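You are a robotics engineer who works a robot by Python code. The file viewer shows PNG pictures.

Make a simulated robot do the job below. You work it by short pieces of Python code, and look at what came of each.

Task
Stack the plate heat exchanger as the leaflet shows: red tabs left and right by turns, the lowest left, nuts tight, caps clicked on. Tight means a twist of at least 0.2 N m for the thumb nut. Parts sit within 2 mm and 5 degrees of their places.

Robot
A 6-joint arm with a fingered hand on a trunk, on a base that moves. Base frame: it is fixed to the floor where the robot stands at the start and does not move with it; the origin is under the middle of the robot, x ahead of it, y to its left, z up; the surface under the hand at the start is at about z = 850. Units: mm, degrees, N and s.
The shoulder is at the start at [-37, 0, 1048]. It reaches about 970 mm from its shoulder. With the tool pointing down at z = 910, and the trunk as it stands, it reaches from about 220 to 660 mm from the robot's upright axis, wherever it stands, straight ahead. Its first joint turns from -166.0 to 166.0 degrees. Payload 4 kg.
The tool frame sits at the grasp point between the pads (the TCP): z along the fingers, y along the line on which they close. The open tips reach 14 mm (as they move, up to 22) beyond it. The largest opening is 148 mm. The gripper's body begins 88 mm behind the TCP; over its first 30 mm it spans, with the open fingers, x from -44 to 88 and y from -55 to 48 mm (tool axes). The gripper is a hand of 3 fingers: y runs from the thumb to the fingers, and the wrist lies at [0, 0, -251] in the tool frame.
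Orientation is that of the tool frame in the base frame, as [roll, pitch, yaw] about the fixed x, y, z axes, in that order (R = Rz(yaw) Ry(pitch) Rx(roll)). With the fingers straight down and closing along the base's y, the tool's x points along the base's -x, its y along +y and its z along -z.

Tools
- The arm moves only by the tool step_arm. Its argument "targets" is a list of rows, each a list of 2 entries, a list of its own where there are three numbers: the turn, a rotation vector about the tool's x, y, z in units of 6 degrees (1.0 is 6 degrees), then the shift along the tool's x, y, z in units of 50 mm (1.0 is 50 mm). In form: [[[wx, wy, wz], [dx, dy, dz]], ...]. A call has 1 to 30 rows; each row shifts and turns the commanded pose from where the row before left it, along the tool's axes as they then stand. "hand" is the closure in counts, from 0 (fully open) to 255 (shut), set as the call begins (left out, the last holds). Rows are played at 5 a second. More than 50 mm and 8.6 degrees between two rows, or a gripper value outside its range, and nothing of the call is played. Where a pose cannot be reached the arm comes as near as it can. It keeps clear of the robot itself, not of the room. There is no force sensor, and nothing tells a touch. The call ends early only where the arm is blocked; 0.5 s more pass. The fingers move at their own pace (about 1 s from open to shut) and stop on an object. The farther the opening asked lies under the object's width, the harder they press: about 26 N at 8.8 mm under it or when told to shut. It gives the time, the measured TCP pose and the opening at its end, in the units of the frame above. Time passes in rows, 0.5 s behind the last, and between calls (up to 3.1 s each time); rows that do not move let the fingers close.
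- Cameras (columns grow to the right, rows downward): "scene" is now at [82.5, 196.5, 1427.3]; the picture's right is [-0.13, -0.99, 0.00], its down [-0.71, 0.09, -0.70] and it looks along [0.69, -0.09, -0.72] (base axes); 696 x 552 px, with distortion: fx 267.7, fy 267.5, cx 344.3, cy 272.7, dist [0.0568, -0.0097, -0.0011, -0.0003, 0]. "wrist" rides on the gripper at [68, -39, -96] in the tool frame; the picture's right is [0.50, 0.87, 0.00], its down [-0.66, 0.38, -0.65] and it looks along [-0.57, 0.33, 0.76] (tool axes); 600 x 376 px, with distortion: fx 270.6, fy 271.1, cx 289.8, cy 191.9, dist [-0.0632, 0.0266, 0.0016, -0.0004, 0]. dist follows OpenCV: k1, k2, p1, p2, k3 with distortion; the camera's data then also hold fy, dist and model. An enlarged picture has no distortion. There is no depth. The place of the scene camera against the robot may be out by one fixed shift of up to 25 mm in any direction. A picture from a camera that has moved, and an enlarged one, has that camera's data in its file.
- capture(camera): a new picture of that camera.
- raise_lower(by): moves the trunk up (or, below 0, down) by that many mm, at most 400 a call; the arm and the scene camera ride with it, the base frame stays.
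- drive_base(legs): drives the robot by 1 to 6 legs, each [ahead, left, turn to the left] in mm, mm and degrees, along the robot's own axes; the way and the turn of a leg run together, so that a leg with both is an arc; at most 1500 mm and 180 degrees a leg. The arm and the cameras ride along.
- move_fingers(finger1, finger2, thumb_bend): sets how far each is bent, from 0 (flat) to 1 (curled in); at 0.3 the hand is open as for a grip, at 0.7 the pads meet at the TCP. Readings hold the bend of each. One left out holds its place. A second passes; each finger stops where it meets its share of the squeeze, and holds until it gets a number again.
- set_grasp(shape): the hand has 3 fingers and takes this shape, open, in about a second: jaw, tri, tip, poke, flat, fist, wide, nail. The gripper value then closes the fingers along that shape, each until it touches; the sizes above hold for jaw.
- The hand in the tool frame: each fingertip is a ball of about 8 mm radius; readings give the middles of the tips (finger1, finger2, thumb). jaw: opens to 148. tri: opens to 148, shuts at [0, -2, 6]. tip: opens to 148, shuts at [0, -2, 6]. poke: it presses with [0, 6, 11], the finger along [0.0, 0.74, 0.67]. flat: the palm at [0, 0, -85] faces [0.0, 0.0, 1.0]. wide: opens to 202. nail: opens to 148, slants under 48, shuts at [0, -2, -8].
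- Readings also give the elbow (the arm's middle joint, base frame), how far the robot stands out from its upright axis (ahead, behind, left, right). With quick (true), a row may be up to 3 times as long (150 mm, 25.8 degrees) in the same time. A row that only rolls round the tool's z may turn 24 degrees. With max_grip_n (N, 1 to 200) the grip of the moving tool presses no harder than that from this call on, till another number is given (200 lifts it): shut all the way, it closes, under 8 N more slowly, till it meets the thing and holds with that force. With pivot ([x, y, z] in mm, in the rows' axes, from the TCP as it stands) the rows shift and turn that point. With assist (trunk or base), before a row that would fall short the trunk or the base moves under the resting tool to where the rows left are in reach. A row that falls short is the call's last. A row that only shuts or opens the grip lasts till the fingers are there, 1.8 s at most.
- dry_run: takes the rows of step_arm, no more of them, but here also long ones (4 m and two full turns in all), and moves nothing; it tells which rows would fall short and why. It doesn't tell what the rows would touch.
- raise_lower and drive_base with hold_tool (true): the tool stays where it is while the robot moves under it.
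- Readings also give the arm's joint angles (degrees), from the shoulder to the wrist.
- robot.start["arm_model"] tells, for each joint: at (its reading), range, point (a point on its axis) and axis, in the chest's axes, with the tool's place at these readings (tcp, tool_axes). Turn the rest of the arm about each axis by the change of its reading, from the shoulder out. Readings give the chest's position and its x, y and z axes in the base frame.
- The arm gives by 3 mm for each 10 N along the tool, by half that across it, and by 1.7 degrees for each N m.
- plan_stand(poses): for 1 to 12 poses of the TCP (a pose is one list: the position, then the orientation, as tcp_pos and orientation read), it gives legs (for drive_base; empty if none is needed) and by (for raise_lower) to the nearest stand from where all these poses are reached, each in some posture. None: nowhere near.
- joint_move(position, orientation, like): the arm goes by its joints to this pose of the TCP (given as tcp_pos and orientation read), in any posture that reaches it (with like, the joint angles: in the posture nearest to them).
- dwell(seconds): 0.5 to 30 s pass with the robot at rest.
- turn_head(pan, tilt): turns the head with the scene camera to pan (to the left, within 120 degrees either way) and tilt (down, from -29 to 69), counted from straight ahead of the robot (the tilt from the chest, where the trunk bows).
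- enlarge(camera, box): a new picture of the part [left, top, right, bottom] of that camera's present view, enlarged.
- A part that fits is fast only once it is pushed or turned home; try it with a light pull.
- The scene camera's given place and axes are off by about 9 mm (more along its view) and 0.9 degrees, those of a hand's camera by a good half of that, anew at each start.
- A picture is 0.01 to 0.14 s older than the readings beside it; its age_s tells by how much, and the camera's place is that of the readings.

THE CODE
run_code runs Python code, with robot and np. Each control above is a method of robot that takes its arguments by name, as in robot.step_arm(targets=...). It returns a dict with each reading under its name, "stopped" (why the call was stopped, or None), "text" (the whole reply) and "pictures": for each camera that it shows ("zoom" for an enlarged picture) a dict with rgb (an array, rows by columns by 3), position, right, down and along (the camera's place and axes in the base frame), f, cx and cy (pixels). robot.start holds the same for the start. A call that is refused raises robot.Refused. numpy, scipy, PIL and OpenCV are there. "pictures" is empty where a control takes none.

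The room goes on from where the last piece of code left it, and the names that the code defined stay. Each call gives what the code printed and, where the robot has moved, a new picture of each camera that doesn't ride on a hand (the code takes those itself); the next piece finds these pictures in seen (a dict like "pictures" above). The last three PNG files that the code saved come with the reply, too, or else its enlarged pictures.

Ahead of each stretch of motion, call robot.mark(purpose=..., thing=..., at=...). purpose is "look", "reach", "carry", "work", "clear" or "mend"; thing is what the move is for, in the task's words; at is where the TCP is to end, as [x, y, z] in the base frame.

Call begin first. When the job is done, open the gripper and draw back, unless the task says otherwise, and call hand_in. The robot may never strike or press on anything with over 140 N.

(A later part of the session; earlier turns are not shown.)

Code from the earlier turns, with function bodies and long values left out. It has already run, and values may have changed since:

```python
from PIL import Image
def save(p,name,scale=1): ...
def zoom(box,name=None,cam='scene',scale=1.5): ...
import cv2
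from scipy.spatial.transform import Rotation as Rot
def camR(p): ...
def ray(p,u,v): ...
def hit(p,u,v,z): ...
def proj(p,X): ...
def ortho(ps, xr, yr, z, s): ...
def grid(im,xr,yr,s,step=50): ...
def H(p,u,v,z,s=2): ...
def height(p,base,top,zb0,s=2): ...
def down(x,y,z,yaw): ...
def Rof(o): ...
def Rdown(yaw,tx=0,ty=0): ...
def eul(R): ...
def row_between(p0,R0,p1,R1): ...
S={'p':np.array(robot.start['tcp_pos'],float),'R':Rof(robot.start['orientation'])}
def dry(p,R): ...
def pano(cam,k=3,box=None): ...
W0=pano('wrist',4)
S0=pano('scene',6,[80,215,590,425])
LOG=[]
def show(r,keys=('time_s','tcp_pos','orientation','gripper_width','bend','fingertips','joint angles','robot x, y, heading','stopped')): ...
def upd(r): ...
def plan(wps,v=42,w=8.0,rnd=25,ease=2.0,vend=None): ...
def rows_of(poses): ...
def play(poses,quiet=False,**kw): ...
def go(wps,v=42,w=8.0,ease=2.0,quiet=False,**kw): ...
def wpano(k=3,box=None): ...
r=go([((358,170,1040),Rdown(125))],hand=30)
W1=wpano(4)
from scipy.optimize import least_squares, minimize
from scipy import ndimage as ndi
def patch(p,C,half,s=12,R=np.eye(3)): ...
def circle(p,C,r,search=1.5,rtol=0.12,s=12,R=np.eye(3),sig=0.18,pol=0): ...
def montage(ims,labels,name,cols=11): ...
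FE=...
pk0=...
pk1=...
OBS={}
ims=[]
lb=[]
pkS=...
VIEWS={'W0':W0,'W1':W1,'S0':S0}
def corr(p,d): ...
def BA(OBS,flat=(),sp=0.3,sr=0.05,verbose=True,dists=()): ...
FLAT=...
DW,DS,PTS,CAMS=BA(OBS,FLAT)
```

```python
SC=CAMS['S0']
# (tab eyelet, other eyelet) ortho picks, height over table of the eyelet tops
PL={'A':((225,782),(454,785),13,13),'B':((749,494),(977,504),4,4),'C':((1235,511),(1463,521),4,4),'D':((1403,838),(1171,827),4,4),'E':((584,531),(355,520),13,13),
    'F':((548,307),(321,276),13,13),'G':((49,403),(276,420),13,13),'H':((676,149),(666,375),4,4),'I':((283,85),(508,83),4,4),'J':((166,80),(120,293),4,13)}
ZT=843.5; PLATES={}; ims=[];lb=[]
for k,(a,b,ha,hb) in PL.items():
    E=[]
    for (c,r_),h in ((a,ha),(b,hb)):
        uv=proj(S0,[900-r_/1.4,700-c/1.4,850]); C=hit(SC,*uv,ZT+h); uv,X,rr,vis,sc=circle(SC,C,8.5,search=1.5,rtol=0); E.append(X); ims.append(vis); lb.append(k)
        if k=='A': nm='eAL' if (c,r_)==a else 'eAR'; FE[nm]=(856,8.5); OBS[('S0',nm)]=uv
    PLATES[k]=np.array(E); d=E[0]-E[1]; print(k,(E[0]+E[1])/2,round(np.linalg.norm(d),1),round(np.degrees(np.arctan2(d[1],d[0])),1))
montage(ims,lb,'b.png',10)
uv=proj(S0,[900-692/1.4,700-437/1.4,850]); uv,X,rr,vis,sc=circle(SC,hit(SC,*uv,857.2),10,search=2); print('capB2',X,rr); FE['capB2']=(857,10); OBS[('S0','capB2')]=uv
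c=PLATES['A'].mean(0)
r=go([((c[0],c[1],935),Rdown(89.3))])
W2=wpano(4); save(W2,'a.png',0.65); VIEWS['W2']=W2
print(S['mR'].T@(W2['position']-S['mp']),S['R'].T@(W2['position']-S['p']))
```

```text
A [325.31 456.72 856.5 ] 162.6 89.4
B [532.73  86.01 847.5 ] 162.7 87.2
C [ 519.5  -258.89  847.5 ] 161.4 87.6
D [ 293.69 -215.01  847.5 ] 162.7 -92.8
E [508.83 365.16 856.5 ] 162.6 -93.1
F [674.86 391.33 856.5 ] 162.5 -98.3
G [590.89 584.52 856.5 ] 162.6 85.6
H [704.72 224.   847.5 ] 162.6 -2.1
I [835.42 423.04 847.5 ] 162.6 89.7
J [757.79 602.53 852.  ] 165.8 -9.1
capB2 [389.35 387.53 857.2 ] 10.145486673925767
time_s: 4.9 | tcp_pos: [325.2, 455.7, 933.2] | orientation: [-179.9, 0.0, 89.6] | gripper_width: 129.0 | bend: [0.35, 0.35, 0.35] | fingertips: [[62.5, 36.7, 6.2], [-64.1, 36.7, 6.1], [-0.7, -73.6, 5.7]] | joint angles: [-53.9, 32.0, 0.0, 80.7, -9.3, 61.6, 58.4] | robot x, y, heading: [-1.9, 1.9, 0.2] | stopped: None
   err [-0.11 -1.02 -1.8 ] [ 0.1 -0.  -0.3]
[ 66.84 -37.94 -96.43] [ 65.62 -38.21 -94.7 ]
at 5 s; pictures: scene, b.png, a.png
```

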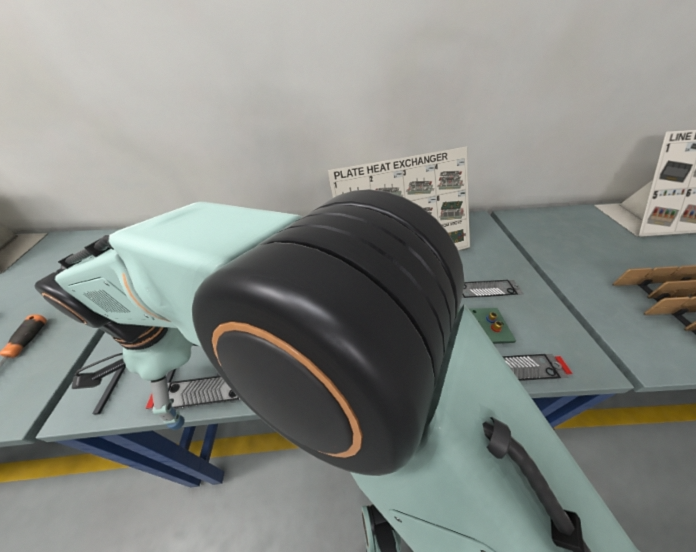

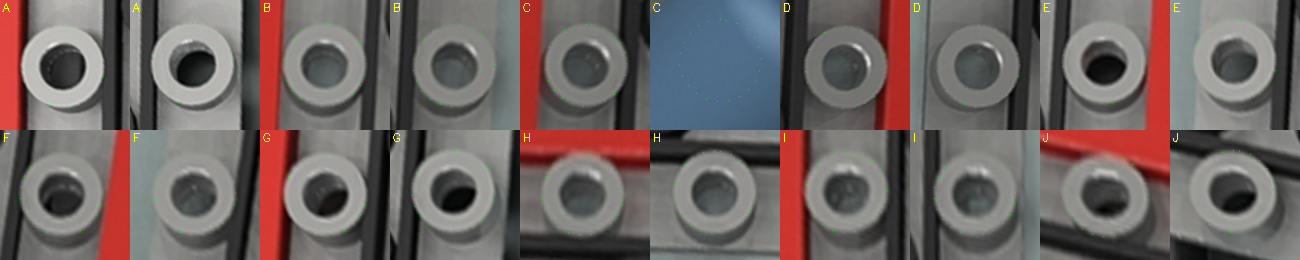

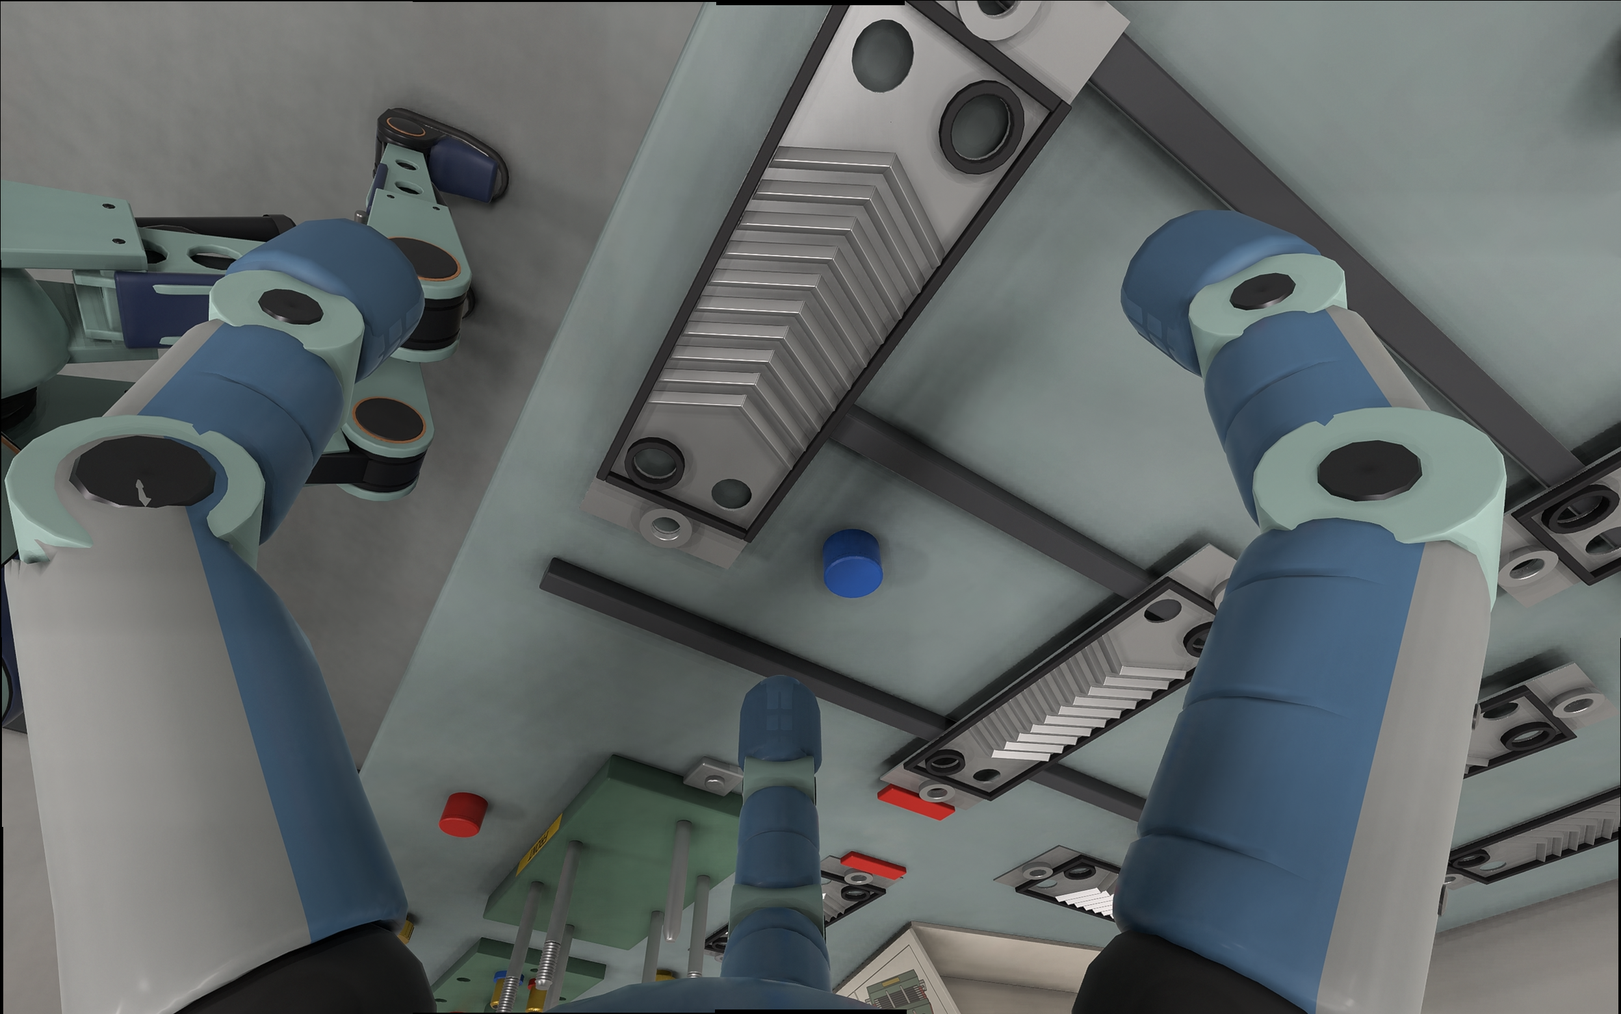

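```python
ims=[];lb=[]
for k in PTS: FE[k]=(PTS[k][2],FE[k][1])
for k in FE:
    if k[0]=='e': FE[k]=(FE[k][0],8.5)
FE['eAL']=FE['eAR']=(856.5,8.5)
def addobs(nm,pk,cam,search=1.5,sc=0.65):
    for k,(u,v) in pk.items():
        z,r_=FE[k]; C=hit(cam,(u+.5)/sc-.5,(v+.5)/sc-.5,z); uv,X,rr,vis,s_=circle(cam,C,r_,search=search,rtol=0.04)
        OBS[(nm,k)]=uv; ims.append(vis); lb.append(f'{nm} {k} {rr:.1f}')
FE['rAL']=FE['rAR']=(856.5,9.2); FE['hAL']=FE['hAR']=(853.2,6.5)
addobs('W2',{'eAR':(665,526),'capB2':(853,576),'capR1':(460,825),'e4R':(936,793),'e1L':(858,878),'e3N':(1038,872),'rAL':(982,125),'rAR':(655,463),'hAL':(882,55),'hAR':(731,493)},corr(W2,DW))
for k,(c,r_) in {'rAL':(256,765),'rAR':(425,803),'hAL':(256,803),'hAR':(425,768)}.items():
    uv=proj(S0,[900-r_/1.4,700-c/1.4,850]); uv,X,rr,vis,sc=circle(SC,hit(SC,*uv,FE[k][0]),FE[k][1],search=1.5,rtol=0.05); OBS[('S0',k)]=uv; ims.append(vis); lb.append(f'S0 {k} {rr:.1f}')
montage(ims,lb,'b.png',7)
FLAT=[['e1L','e1R','e2L','e3N','e3F','e5L','e6L'],['stFL','stFR','stNL','stNR'],['nzLF','nzLN','nzRF','nzRN'],['nut1','nut2'],['capB1','capR1','capB2'],['e4L','e4R','eAR']]
DW,DS,PTS,CAMS=BA(OBS,FLAT,sp=0.5,sr=0.1)
im,n=patch(CAMS['W2'],[325.3,456.7,PTS['eAR'][2]],100,6); im2,n=patch(CAMS['S0'],[325.3,456.7,PTS['eAR'][2]],100,6)
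Image.fromarray(np.vstack([im[::-1,::-1][340:860],im2[::-1,::-1][340:860]])).save('a.png')
```

```text
wrist [ 1.51  0.74 -0.05  0.25 -0.54 -0.09] +- [1.87 2.85 3.05 0.07 0.16 0.19]
scene [ 7.25 10.11 -1.86  0.23 -0.52  0.39] +- [2.75 2.95 3.41 0.12 0.21 0.19]
{'S0': array([ 0.01,  0.02, -0.  ,  0.  , -0.01,  0.01]), 'W0': array([-0.01, -0.23,  0.14,  0.1 , -0.02,  0.14]), 'W1': array([ 0.13,  0.3 , -0.12, -0.06,  0.01, -0.22]), 'W2': array([-0.09, -0.06, -0.02, -0.02, -0.  ,  0.03])}
rms 0.27923348542042825 [(('S0', 'rAL'), array([ 0.2, -2.5])), (('S0', 'hAL'), array([-0.3,  0.8])), (('S0', 'hAR'), array([-0. ,  0.7])), (('S0', 'lugR'), array([0.6, 0. ]))]
capB1 [558.45 -81.75 859.86]; capB2 [392.13 384.82 859.86]; capR1 [315.24 132.7  859.87]; e1L [538.   165.94 850.16]; e1R [529.61   4.71 850.15]; e2L [ 523.48 -176.89  850.16]; e3F [785.39 218.61 850.15]; e3N [624.08 225.04 850.14]; e4L [515.27 442.88 859.14]; e4R [506.1  281.83 859.14]; e5L [ 300.15 -132.17  850.14]; e6L [835.42 499.65 850.15]; eAR [327.74 372.96 859.15]; hAL [316.55 513.48 855.82]; hAR [340.97 393.7  855.67]; lugL [415.42 226.35 852.22]; lugR [403.45   2.81 853.07]; nut1 [505.75 -59.61 859.95]; nut2 [308.73 -47.15 859.94]; nzLF [425.56 -92.45 876.08]; nzLN [399.71 -90.44 876.08]; nzRF [ 416.29 -211.8   876.08]; nzRN [ 390.42 -209.78  876.07]; pinL [413.2  195.42 913.94]; pinR [404.86  34.38 913.73]; rAL [342.82 513.06 856.5 ]; rAR [315.07 393.95 858.98]; stFL [448.51 142.65 926.06]; stFR [445.48  82.91 926.06]; stNL [372.9  146.56 926.06]; stNR [369.82  86.84 926.06];
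at 5 s; pictures: b.png, a.png
```

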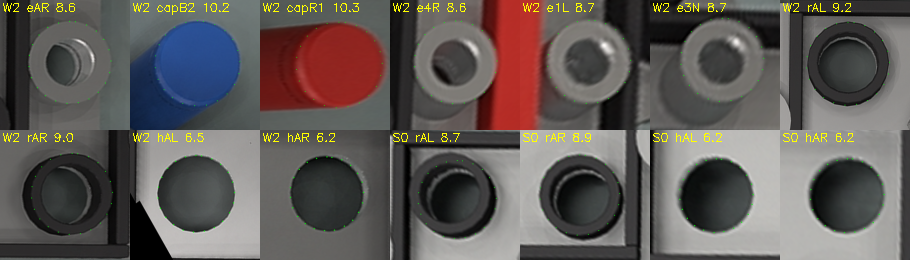

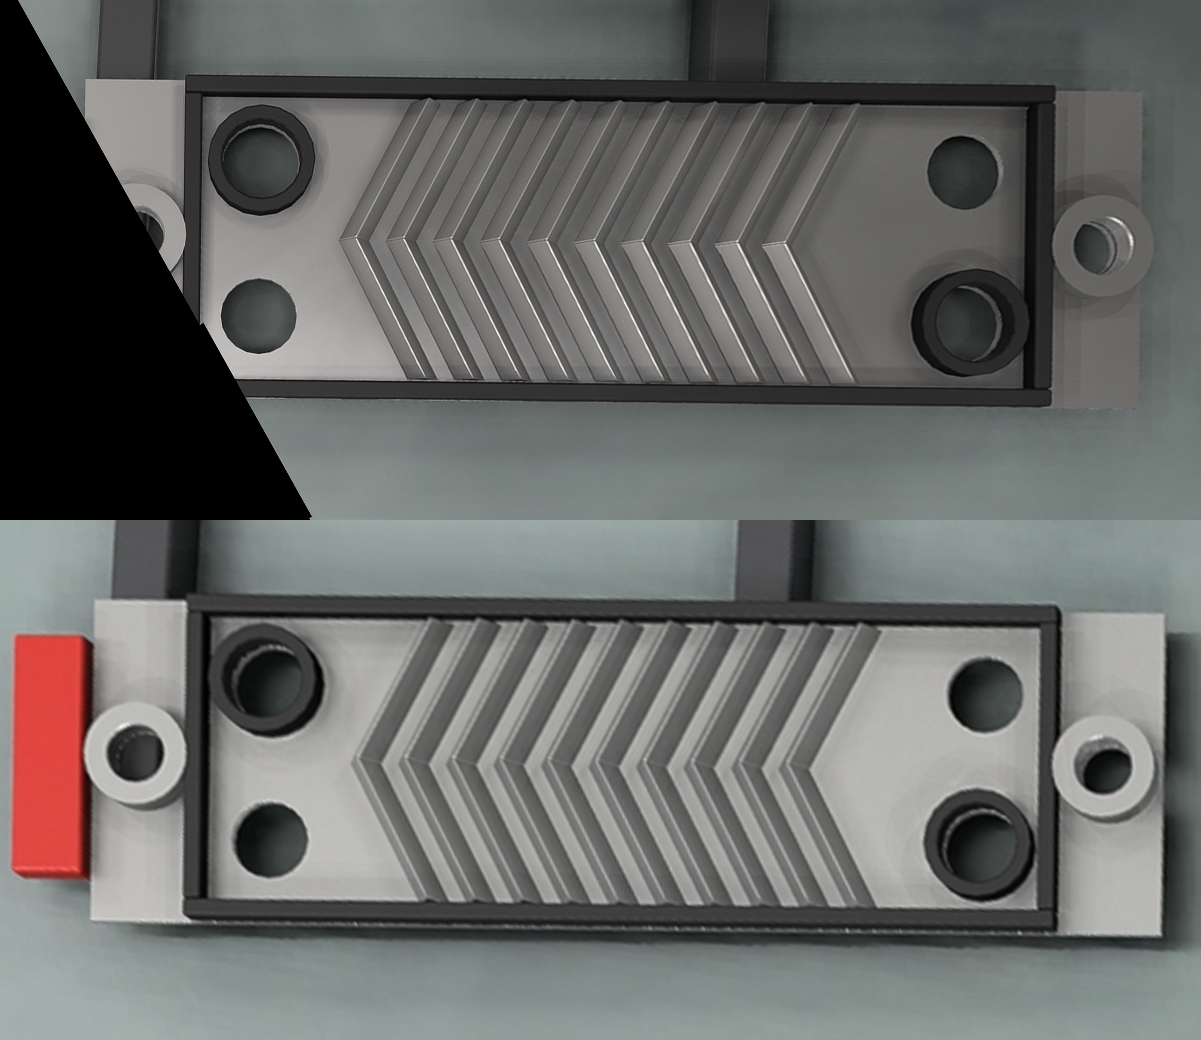

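```python
del OBS[('S0','rAL')]
DW,DS,PTS,CAMS=BA(OBS,FLAT,sp=0.5,sr=0.1,verbose=False)
def bend(r): return 0.3+(82-r)/185
def fingers(rf=None,rt=None,rf2=None,quiet=False):
    kw={}
    if rf is not None: kw.update(finger1=float(bend(rf)),finger2=float(bend(rf if rf2 is None else rf2)))
    if rt is not None: kw.update(thumb_bend=float(bend(rt)))
    r=upd(robot.move_fingers(**kw))
    if not quiet: show(r); print('   radii',np.linalg.norm(S['tips'][:,:2],axis=1))
    return r
r=fingers(69,46); print(r['text'])
W2b=wpano(3); save(W2b,'a.png',0.85)
print(S['mR'].T@(W2b['position']-S['mp']),W2b['position'],W2['position'])
```

```text
time_s: 6.2 | tcp_pos: [326.4, 456.9, 931.9] | orientation: [-179.9, -0.1, 89.6] | gripper_width: 86.0 | bend: [0.37, 0.37, 0.48] | fingertips: [[60.4, 34.6, 6.0], [-59.9, 34.6, 6.0], [0.0, -46.4, 6.0]] | joint angles: [-53.8, 32.0, 0.0, 80.7, -9.3, 61.4, 58.3] | robot x, y, heading: [-1.9, 1.9, 0.2] | stopped: None
   radii [69.61 69.17 46.4 ]
time_s: 6.2
tcp_pos: [326.4, 456.9, 931.9]
orientation: [-179.9, -0.1, 89.6]
gripper_width: 86.0
shape: fingers
bend: [0.37, 0.37, 0.48]
fingertips: [[60.4, 34.6, 6.0], [-59.9, 34.6, 6.0], [0.0, -46.4, 6.0]]
joint angles: [-53.8, 32.0, 0.0, 80.7, -9.3, 61.4, 58.3]
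elbow: [150.7, 185.9, 1316.6]
trunk travel left (down, up): [-199.0, 117.0]
robot x, y, heading: [-1.9, 1.9, 0.2]
stands out: [381.0, 309.0, 550.0, 260.0]
chest position: [-65.6, 0.2, 1053.2]
chest axes: [[0.9838, 0.0, -0.1791], [0.0, 1.0, 0.0], [0.1791, 0.0, 0.9838]]
head pan, tilt: [-7.3, 45.7]
[ 65.7  -38.83 -97.12] [ 288.2  522.7 1029.2] [ 287.9  522.8 1029.7]
at 6 s; pictures: scene, a.png
```

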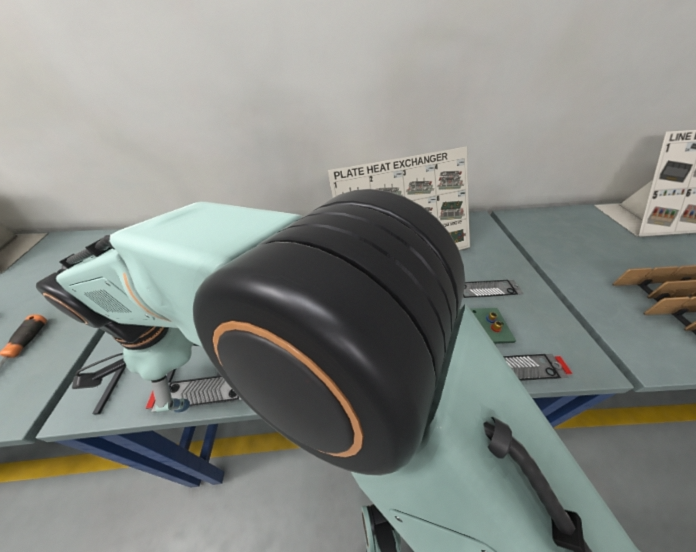

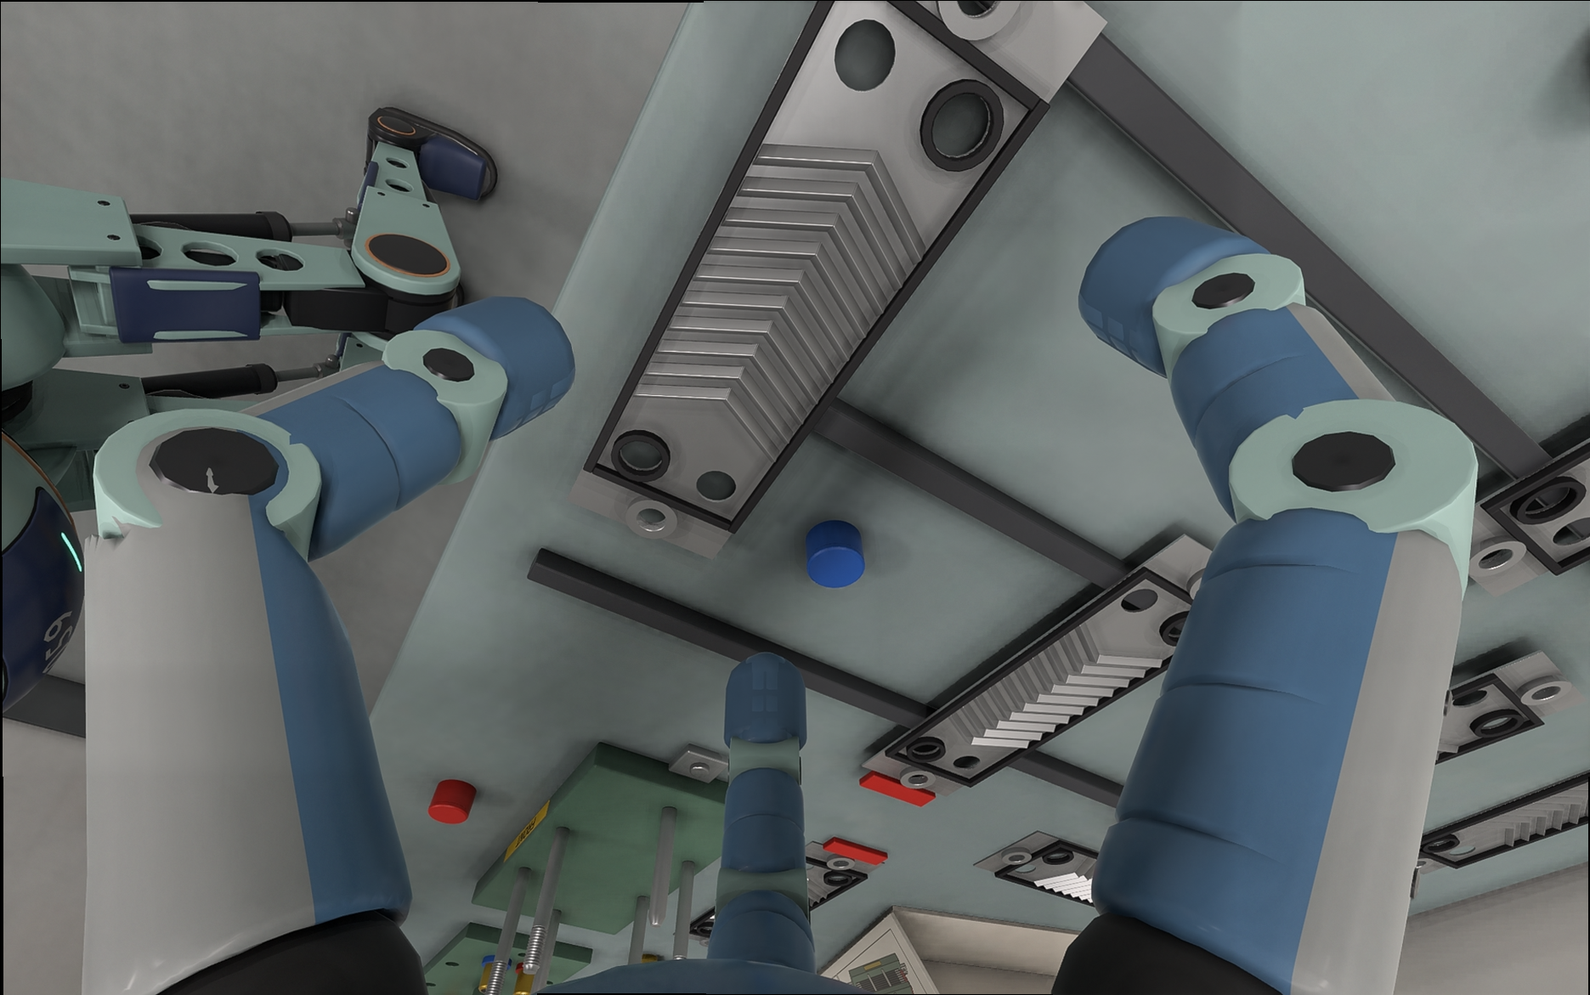

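```python
PM=dict(Lg=72.3,Wg=26.9,gw=3.0,pu=59.7,pv=13.0,rr=8.7,hr=6.2,eu=80.7,er=8.5,h=3.4,ei=4.7)
def plate_pts(m,camloc):
    """edge points of a plate (origin: middle of the gasket's top; u along; 180-degree symmetric). rows: xyz, outward normal, polarity"""
    P=[];N=[];POL=[]
    def add(xy,n,pol,mode):
        xy=np.array(xy,float);n=np.broadcast_to(np.array(n,float),xy.shape)
        facing=((camloc[:2]-xy)*n).sum(1)>0
        z={'prism':np.where(facing,-m['h'],0.),'top':np.zeros(len(xy)),'hole':np.full(len(xy),-m['h'])}[mode]
        P.append(np.c_[xy,z]);N.append(np.c_[n,np.zeros(len(xy))]);POL.append(np.full(len(xy),pol))
    th=np.linspace(0,2*np.pi,36,endpoint=False)+0.05; cs=np.c_[np.cos(th),np.sin(th)]
    for s in(1,-1):
        u=np.linspace(-70,70,57); add(np.c_[u,0*u+s*m['Wg']],(0,s),1,'prism')
        u=np.r_[np.linspace(-66,-50,9),np.linspace(50,66,9)]; add(np.c_[u,0*u+s*(m['Wg']-m['gw'])],(0,-s),1,'prism')
        v=np.r_[np.linspace(-25,-10,9),np.linspace(10,25,9)]; add(np.c_[0*v+s*m['Lg'],v],(s,0),1,'prism')
        v=-s*np.linspace(-2,21,12); add(np.c_[0*v+s*(m['Lg']-m['gw']),v],(-s,0),1,'prism')
        add(np.array([s*m['pu'],-s*m['pv']])*np.array([1,1])+m['rr']*cs,cs,1,'prism')
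        add(np.array([s*m['pu'],s*m['pv']])+m['hr']*cs,cs,0,'hole')
        add(np.array([s*m['eu'],0])+m['er']*cs,cs,0,'top')
        add(np.array([s*m['eu'],0])+m['ei']*cs[::2],cs[::2],0,'top')
    return np.vstack(P),np.vstack(N),np.concatenate(POL)
def prep(p):
    if 'g' not in p:
        f=np.sqrt(p['rgb'].astype(np.float32)+8).mean(-1); p['g']=cv2.GaussianBlur(f,(0,0),0.8)
        a=p['rgb'].astype(np.float32); blue=((a[...,2]>a[...,0]*1.35+8)|(a.max(-1)<3)).astype(np.uint8)
        p['mask']=cv2.dilate(cv2.morphologyEx(blue,cv2.MORPH_OPEN,np.ones((3,3))),np.ones((9,9)))>0
    return p
def find_edges(p,X,Nw,pol,rng_mm):
    uv=proj(p,X); tw=np.cross(np.array([0,0,1.]),Nw); uvn=proj(p,X+Nw*0.1)-uv; uvt=proj(p,X+tw*0.1)-uv
    n2=np.c_[uvt[:,1],-uvt[:,0]]; n2/=np.linalg.norm(n2,axis=1)[:,None]+1e-9; n2*=np.sign((n2*uvn).sum(1))[:,None]
    depth=(X-p['position'])@np.array(p['along']); ppm=p['f']/np.maximum(depth,1)
    rng=np.maximum(rng_mm*ppm,2.0); t=np.linspace(-1,1,41)[None]*rng[:,None]
    def samp(tt): return ndi.map_coordinates(p['g'],[uv[:,1:2]+tt*n2[:,1:2],uv[:,0:1]+tt*n2[:,0:1]],order=1,mode='nearest')
    d=samp(t+0.7)-samp(t-0.7); d=np.where(pol[:,None]!=0,d*pol[:,None],np.abs(d))
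    i=(d*(1-0.4*np.linspace(-1,1,41)[None]**2)).argmax(1); ii=np.clip(i,1,39); ar=np.arange(len(X))
    a,b,c=d[ar,ii-1],d[ar,ii],d[ar,ii+1]; off=np.clip(0.5*(a-c)/np.minimum(a-2*b+c,-1e-6),-1,1)
    tt=t[ar,ii]+off*rng/20; q=uv+tt[:,None]*n2; h,w=p['g'].shape
    ok=(b>0.22)&(i>0)&(i<40)&(q[:,0]>4)&(q[:,0]<w-5)&(q[:,1]>4)&(q[:,1]<h-5)&(depth>10)
    ok&=~p['mask'][np.clip(q[:,1].astype(int),0,h-1),np.clip(q[:,0].astype(int),0,w-1)]
    return q,n2,ok,np.minimum(b,1.0)
def fit_model(ps,c,R,ptsfun=None,m=None,rngs=(3,2,1,0.6,0.4),tilt_sd=3.0,z_sd=5.0,free=(),name=None):
    ptsfun=ptsfun or plate_pts; m=dict(m or PM); c0=np.array(c,float); R0=R.copy(); x=np.r_[np.zeros(6),[m[k] for k in free]]
    def pose(x): return c0+x[:3],Rot.from_rotvec(x[3:6],degrees=True).as_matrix()@R0,{**m,**dict(zip(free,x[6:]))}
    for rg in rngs:
        c,R,mm=pose(x); D=[]
        for p in ps:
            prep(p); cl=R.T@(p['position']-c); P,N,pol=ptsfun(mm,cl); D.append((p,cl,P)+find_edges(p,c+P@R.T,N@R.T,pol,rg))
        def res(x):
            c,R,mm=pose(x); r=[]
            for p,cl,P,q,n2,ok,wt in D:
                if free: P=ptsfun(mm,cl)[0]
                r.append((((proj(p,c+P@R.T)-q)*n2).sum(1)*np.sqrt(np.maximum(wt,0)))[ok])
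            return np.concatenate(r)
        sc=max(0.7,rg*1.2)
        def rob(x):
            r=res(x); return np.r_[np.sign(r)*sc*np.sqrt(np.log1p((r/sc)**2))/2,x[3:5]/tilt_sd,x[2]/z_sd]
        x=least_squares(rob,x,diff_step=None,x_scale=1.0).x
    c,R,mm=pose(x); r=res(x); info=dict(n=len(r),inl=int((abs(r)<1).sum()),med=round(float(np.median(abs(r))),2),m=mm)
    if name:
        p,cl,P,q,n2,ok,wt=D[0]; im=p['rgb'].copy(); uv=proj(p,c+P@R.T)
        for a,o in zip(uv,ok):
            if abs(a).max()<1e4: cv2.circle(im,(int(round(a[0])),int(round(a[1]))),2,(0,255,0) if o else (255,0,0),-1)
        Image.fromarray(im).save(name)
    return c,R,info
def Rz(a): return Rot.from_euler('z',a,degrees=True).as_matrix()
c,R,info=fit_model([CAMS['W2'],CAMS['S0']],[328.8,453.6,859.15],Rz(89.3),free=('Lg','Wg','gw','pu','pv','rr','hr','er','h','ei'),name='a.png')
print(c,eul(R),info)
for p in (CAMS['W2'],corr(W2b,DW),CAMS['S0']):
    c2,R2,i2=fit_model([p],c,R,m=info['m']); print(c2,eul(R2),i2['n'],i2['inl'],i2['med'],camR(p).T@(c2-p['position']))
```

```text
[328.46 453.6  858.83] [ 0.16 -0.01 89.29] {'n': 850, 'inl': 812, 'med': 0.24, 'm': {'Lg': np.float64(72.57122079988825), 'Wg': np.float64(26.807871956912393), 'gw': np.float64(2.7356134532509286), 'pu': np.float64(59.788867835709304), 'pv': np.float64(12.99308814792202), 'rr': np.float64(8.893972881871967), 'hr': np.float64(6.357624467690073), 'eu': 80.7, 'er': np.float64(8.460142399687436), 'h': np.float64(2.690516172470376), 'ei': np.float64(4.730469182293582)}}
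[328.44 453.62 858.86] [ 0.11 -0.   89.29] 398 377 0.23 [  2.05 -50.36 182.21]
[328.59 453.62 858.69] [ 0.3   0.05 89.3 ] 397 375 0.21 [  1.7  -50.09 181.87]
[329.23 454.31 857.13] [-0.02 -0.37 89.43] 453 442 0.19 [-287.69  240.47  560.07]
at 6 s; pictures: none, as the robot has not moved
```

```python
PM.update({k:float(v) for k,v in info['m'].items()})
MT=np.array([67.3,-39.1,-96.0]); _a=np.arcsin(0.6531)
MR=np.array([[0.5,np.sqrt(.75),0],[-np.sqrt(.75)*np.cos(_a),0.5*np.cos(_a),-np.sin(_a)],[-np.sqrt(.75)*np.sin(_a),0.5*np.sin(_a),np.cos(_a)]]).T
def hand(p):
    U,_,Vt=np.linalg.svd(camR(p)); R=U@Vt@MR.T; return np.array(p['position'])-R@MT,R
def hand_now(): return hand(robot.capture(camera='wrist')['pictures']['wrist'])
def yawof(R): return np.degrees(np.arctan2(R[1,0],R[0,0]))
def aim(pd,Rd,h=None):
    """commanded pose that should bring the real hand to pd,Rd, given the present offset"""
    hp,hR=h or hand_now()
    return S['p']+(np.asarray(pd)-hp),Rd@hR.T@S['R']
def intool(p,c,R):
    hp,hR=hand(p); return hR.T@(c-hp),hR.T@R
cA,RA,_=fit_model([corr(W2b,DW)],c,R,tilt_sd=0.1)
h=hand(W2b); print('hand',h[0],eul(h[1]),'cmd',S['p'],'plate',cA,eul(RA))
Rd=Rdown(yawof(RA)); pd=cA+Rd@np.array([0,5.0,0])+[0,0,-2+6]
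pc,Rc=aim(pd,Rd,h); print(pd,pc,eul(Rc))
r=go([(pc+[0,0,15],Rc,30),(pc,Rc,10)],max_grip_n=10)
W3=wpano(3); h=hand(W3); c3,R3,i3=fit_model([corr(W3,DW)],cA,RA,name='a.png'); t=intool(W3,c3,R3)
print('hand',h[0],eul(h[1]),'plate',c3,eul(R3),i3['inl'],'in tool',t[0],eul(t[1]))
```

```text
hand [326.57 455.26 933.  ] [-179.89   -0.1    89.54] cmd [325.31 456.72 935.  ] plate [328.58 453.62 858.71] [ 0.18  0.01 89.31]
[333.58 453.56 862.71] [332.32 455.01 864.71] [179.89   0.1   89.06]
time_s: 7.9 | tcp_pos: [331.8, 454.8, 863.7] | orientation: [179.8, 0.1, 89.2] | gripper_width: 85.0 | bend: [0.37, 0.37, 0.48] | fingertips: [[60.4, 34.6, 6.0], [-59.9, 34.6, 6.0], [0.6, -45.0, 5.0]] | joint angles: [-52.4, 37.4, 0.0, 83.1, -10.4, 53.6, 59.0] | robot x, y, heading: [-1.9, 1.9, 0.2] | stopped: None
   err [-0.52 -0.21 -1.01] [-0.09  0.   -0.14]
hand [332.43 455.43 863.67] [179.85   0.15  89.23] plate [328.04 454.48 857.9 ] [ 0.16  0.16 89.29] 359 in tool [-0.99 -4.4   5.76] [-179.7    -0.01   -0.06]
at 8 s; pictures: scene, a.png
```

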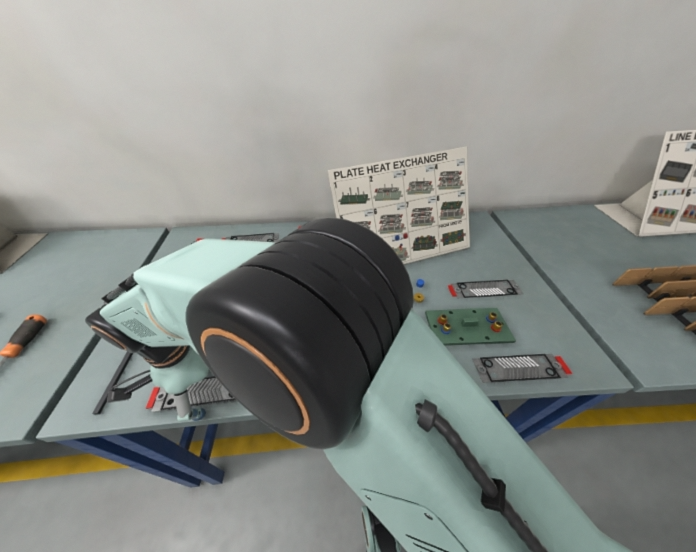

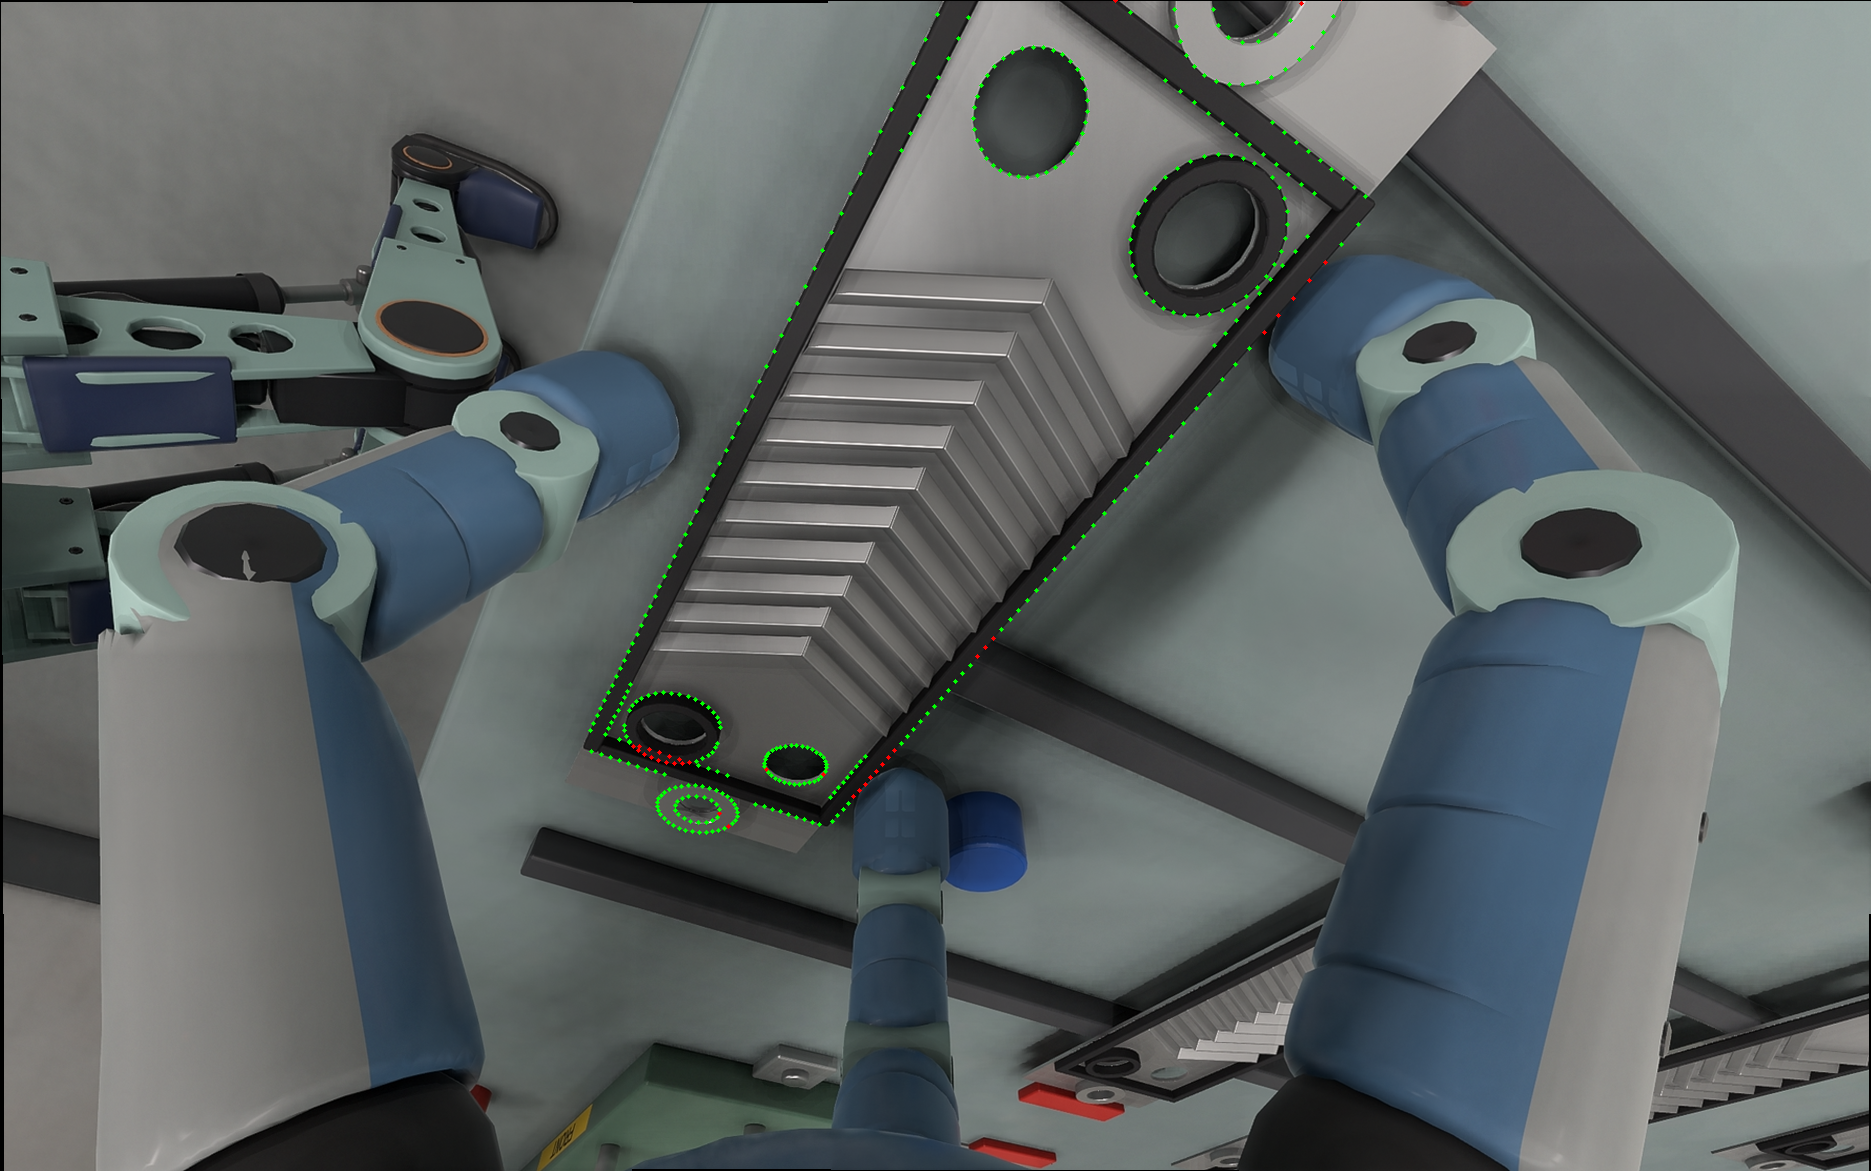

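```python
def toolcam(p,d):
    q=dict(p); q['position']=MT.copy(); q['right'],q['down'],q['along']=MR[:,0],MR[:,1],MR[:,2]; return corr(q,d)
def ball_outline(q,C,r):
    o=q['position']; a=C-o; L=np.linalg.norm(a); a/=L; e1=np.cross(a,[1,0,0]); e1/=np.linalg.norm(e1); e2=np.cross(a,e1)
    th=np.linspace(0,2*np.pi,48,endpoint=False); return proj(q,C-a*r*r/L+r*np.sqrt(1-r*r/L/L)*(np.cos(th)[:,None]*e1+np.sin(th)[:,None]*e2))
print('cam offset in tool',MR@DW[:3])
ims=[];lb=[]
for nm,p,tips in (('W0',W0,np.array([[71,41,6],[-71,41,6],[0,-82,6.]])),('W2b',W2b,W2b['tips']),('W3',W3,W3['tips'])):
    for i in range(3):
        im=p['rgb'].copy()
        for dz,col in ((0,(255,0,0)),(-5,(0,255,0))):
            d=DW.copy(); d[:3]+=MR.T@np.array([0,0,dz]); q=toolcam(p,d)
            for a in ball_outline(q,tips[i].astype(float),8): cv2.circle(im,tuple(int(round(x)) for x in a),1,col,-1)
        u,v=proj(q,tips[i]).astype(int); hw=int(p['f']*(0.2 if i!=1 else 0.13)); ims.append(cv2.resize(im[v-hw:v+hw,u-hw:u+hw],(400,400),interpolation=cv2.INTER_CUBIC)); lb.append(nm)
montage(ims,lb,'a.png',3)
```

```text
cam offset in tool [ 0.32  1.29 -0.5 ]
at 8 s; pictures: a.png
```

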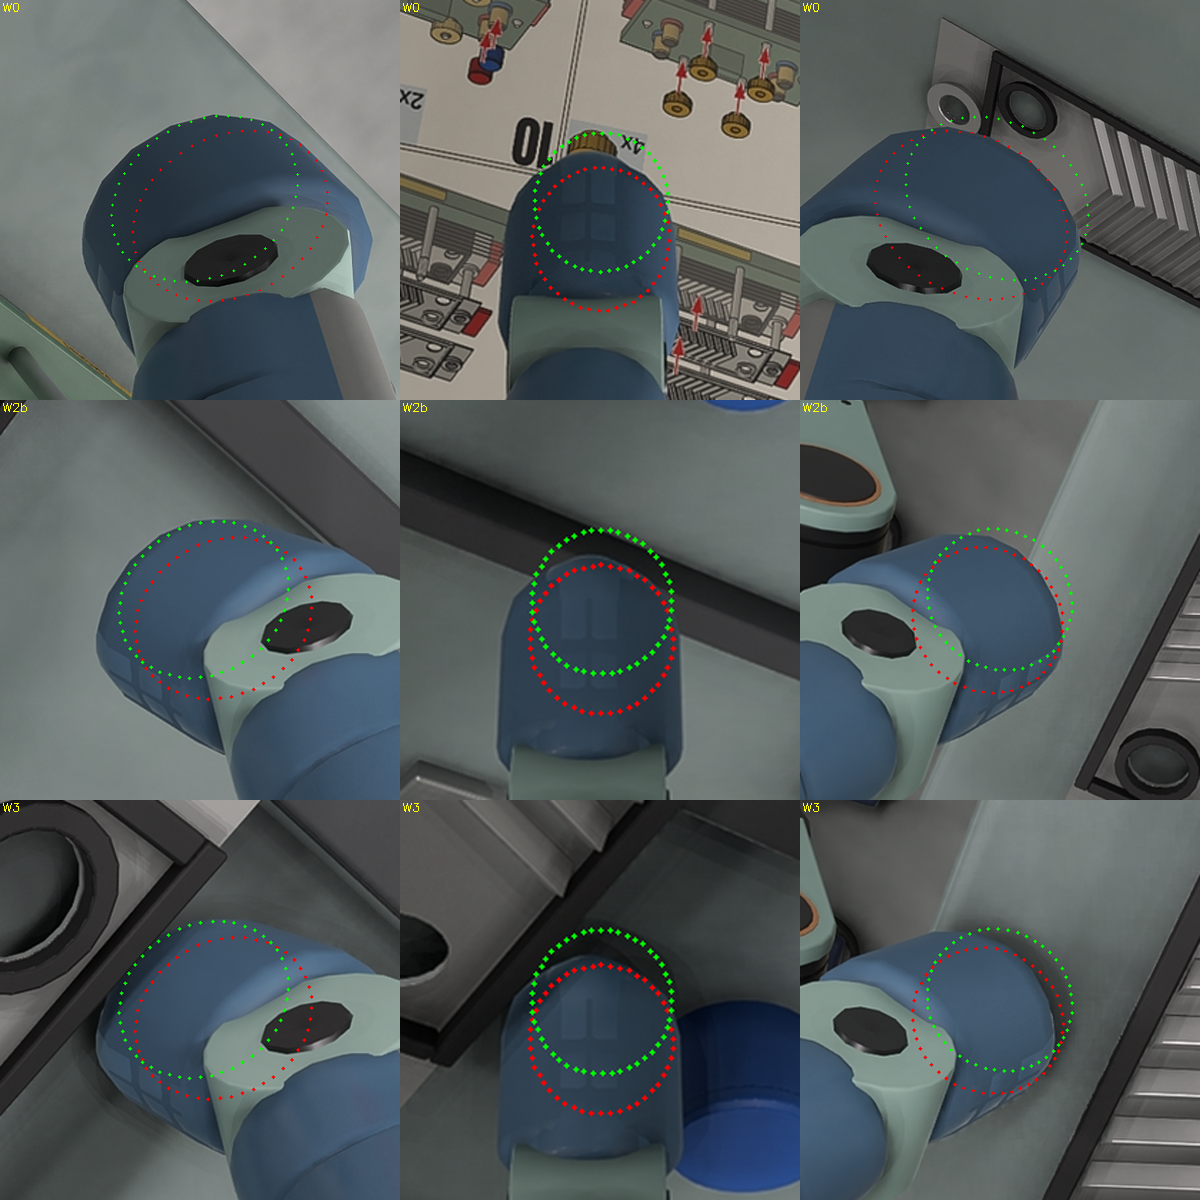

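```python
def disc(p,u,v):
    a=p['rgb'].astype(float); m=(a.max(-1)<70)&(a[...,2]-a[...,0]<8)&(a[...,1]-a[...,0]<5)
    m=ndi.binary_opening(m,iterations=3); l,_=ndi.label(m); k=l[int(v),int(u)+12]; mm=ndi.binary_fill_holes(l==k); cy,cx=ndi.center_of_mass(mm); return np.array([cx,cy]),mm.sum()
DD=[('W0',W0,.65,82,82,[(252,288),(203,470),(1281,279),(1328,469)]),('W1',W1,.65,73.3,73.3,[(290,306),(142,472),(1263,291),(1370,470)]),('W2b',W2b,.85,46,69,[(448,364),(214,461),(1224,290),(1343,461)])]
for dz,dy in ((0,0),(-3,-1.5),(-5,0)):
    d=DW.copy(); d[:3]+=MR.T@np.array([0,dy,dz]); print('offset',dy,dz)
    for nm,p,sc,rt,rf,pk in DD:
        q=toolcam(p,d); out=[]
        for j,(u,v) in enumerate(pk):
            uv,A=disc(p,u/sc,v/sc); o,dr=ray(q,*uv)
            rad=np.array([0,-1,0.]) if j<2 else np.array([np.sqrt(.75),.5,0]); lat=np.array([1,0,0.]) if j<2 else np.array([.5,-np.sqrt(.75),0])
            w=9.0 if j%2==0 else 10.5; X=o+dr*(w-o@lat)/(dr@lat); out.append((X@rad,X[2]))
        out=np.array(out); print(nm,'thumb r',rt,out[0],out[1],'L',np.hypot(out[0,0]-rt,out[0,1]-6).round(1),np.linalg.norm(out[0]-out[1]).round(1),'| finger r',rf,out[2],out[3],'L',np.hypot(out[2,0]-rf,out[2,1]-6).round(1),np.linalg.norm(out[2]-out[3]).round(1))
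```

```text
offset 0 0
W0 thumb r 82 [ 75.5  -18.04] [ 64.04 -47.5 ] L 24.9 31.6 | finger r 82 [ 73.67 -14.04] [ 62.23 -45.89] L 21.7 33.8
W1 thumb r 73.3 [ 71.21 -18.4 ] [ 67.12 -49.82] L 24.5 31.7 | finger r 73.3 [ 71.37 -14.43] [ 64.51 -47.49] L 20.5 33.8
W2b thumb r 46 [ 52.61 -16.84] [ 63.11 -46.78] L 23.8 31.7 | finger r 69 [ 69.87 -14.05] [ 64.57 -47.48] L 20.1 33.8
offset -1.5 -3
W0 thumb r 82 [ 77.   -21.04] [ 65.54 -50.5 ] L 27.5 31.6 | finger r 82 [ 73.68 -15.18] [ 62.   -47.71] L 22.8 34.6
W1 thumb r 73.3 [ 72.71 -21.4 ] [ 68.62 -52.82] L 27.4 31.7 | finger r 73.3 [ 71.33 -15.58] [ 64.34 -49.35] L 21.7 34.5
W2b thumb r 46 [ 54.11 -19.84] [ 64.61 -49.78] L 27.1 31.7 | finger r 69 [ 69.81 -15.19] [ 64.4  -49.34] L 21.2 34.6
offset 0 -5
W0 thumb r 82 [ 75.5  -23.04] [ 64.04 -52.5 ] L 29.8 31.6 | finger r 82 [ 73.67 -19.04] [ 62.23 -50.89] L 26.4 33.8
W1 thumb r 73.3 [ 71.21 -23.4 ] [ 67.12 -54.82] L 29.5 31.7 | finger r 73.3 [ 71.37 -19.43] [ 64.51 -52.49] L 25.5 33.8
W2b thumb r 46 [ 52.61 -21.84] [ 63.11 -51.78] L 28.6 31.7 | finger r 69 [ 69.87 -19.05] [ 64.57 -52.48] L 25.1 33.8
at 8 s; pictures: none, as the robot has not moved
```

```python
z=zoom([150,375,220,430],'a.png',scale=1.6)
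obs=[]
for nm,p,sc,rt,rf,pk in DD: obs.append((p,rt,rf,[disc(p,u/sc,v/sc)[0] for u,v in pk]))
def fres(x,verbose=False):
    d=np.r_[MR.T@x[:3],DW[3:]]; wd,wm,Ld,Lm=x[3:7]; r=[]
    for p,rt,rf,uvs in obs:
        q=toolcam(p,d); J=[]
        for j,uv in enumerate(uvs):
            o,dr=ray(q,*uv); rad=np.array([0,-1,0.]) if j<2 else np.array([np.sqrt(.75),.5,0]); lat=np.array([1,0,0.]) if j<2 else np.array([.5,-np.sqrt(.75),0])
            X=o+dr*((wd if j%2==0 else wm)-o@lat)/(dr@lat); J.append(np.array([X@rad,X[2]]))
        r+=[np.hypot(J[0][0]-rt,J[0][1]-6)-Ld,np.hypot(J[2][0]-rf,J[2][1]-6)-Ld,np.linalg.norm(J[0]-J[1])-Lm,np.linalg.norm(J[2]-J[3])-Lm]
        if rt==rf: r+=list(J[0]-J[2])+list((J[1]-J[3])*0.5)
        if verbose: print(np.array(J).ravel())
    return np.r_[np.array(r)/0.4,x[:3]/4,(wd-9)/0.7,(wm-10.5)/0.7]
s=least_squares(fres,[0,0,0,9,10.5,23,32]); print(s.x,np.sqrt(np.diag(np.linalg.inv(s.jac.T@s.jac))),fres(s.x,True))
W3b=wpano(3); h=hand(W3b); c3,R3,i3=fit_model([corr(W3b,DW)],cA,RA); t=intool(W3b,c3,R3)
print('hand',h[0],eul(h[1]),'plate',c3,eul(R3),i3['inl'],'in tool',t[0],eul(t[1]))
for p in (W2b,W3,W3b): print([disc(p,u,v)[0] for u,v in [(527,428),(252,530),(1440,341),(1580,542)]])
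```

```text
[ 76.92 -13.38  65.31 -43.56  77.62 -12.47  66.4  -43.89]
[ 72.4  -13.76  68.61 -46.04  75.29 -12.86  68.76 -45.53]
[ 52.82 -12.12  64.32 -42.78  73.78 -12.47  68.82 -45.53]
[ 4.03  1.86 -0.01  9.6  10.19 19.37 32.95] [0.74 0.41 3.63 0.64 0.64 3.54 0.94] [ 1.66 -0.96 -1.53  1.03 -1.73 -2.27 -1.36  0.41  1.04 -1.01 -1.12  0.93 -7.21 -2.26 -0.18 -0.63 -0.01 -0.72 -0.5   1.19  1.01  0.47 -0.    0.86
 -0.45]
hand [332.43 455.43 863.67] [179.85   0.15  89.23] plate [328.04 454.48 857.9 ] [ 0.15  0.16 89.29] 359 in tool [-0.99 -4.4   5.76] [-179.7    -0.01   -0.06]
[array([528.1 , 428.58]), array([252.71, 542.88]), array([1438.44,  341.11]), array([1579.98,  542.11])]
[array([530.19, 430.51]), array([251.51, 542.98]), array([1438.24,  341.03]), array([1579.78,  542.  ])]
[array([530.15, 430.56]), array([251.46, 542.92]), array([1438.41,  341.03]), array([1579.69,  541.84])]
at 8 s; pictures: a.png
```

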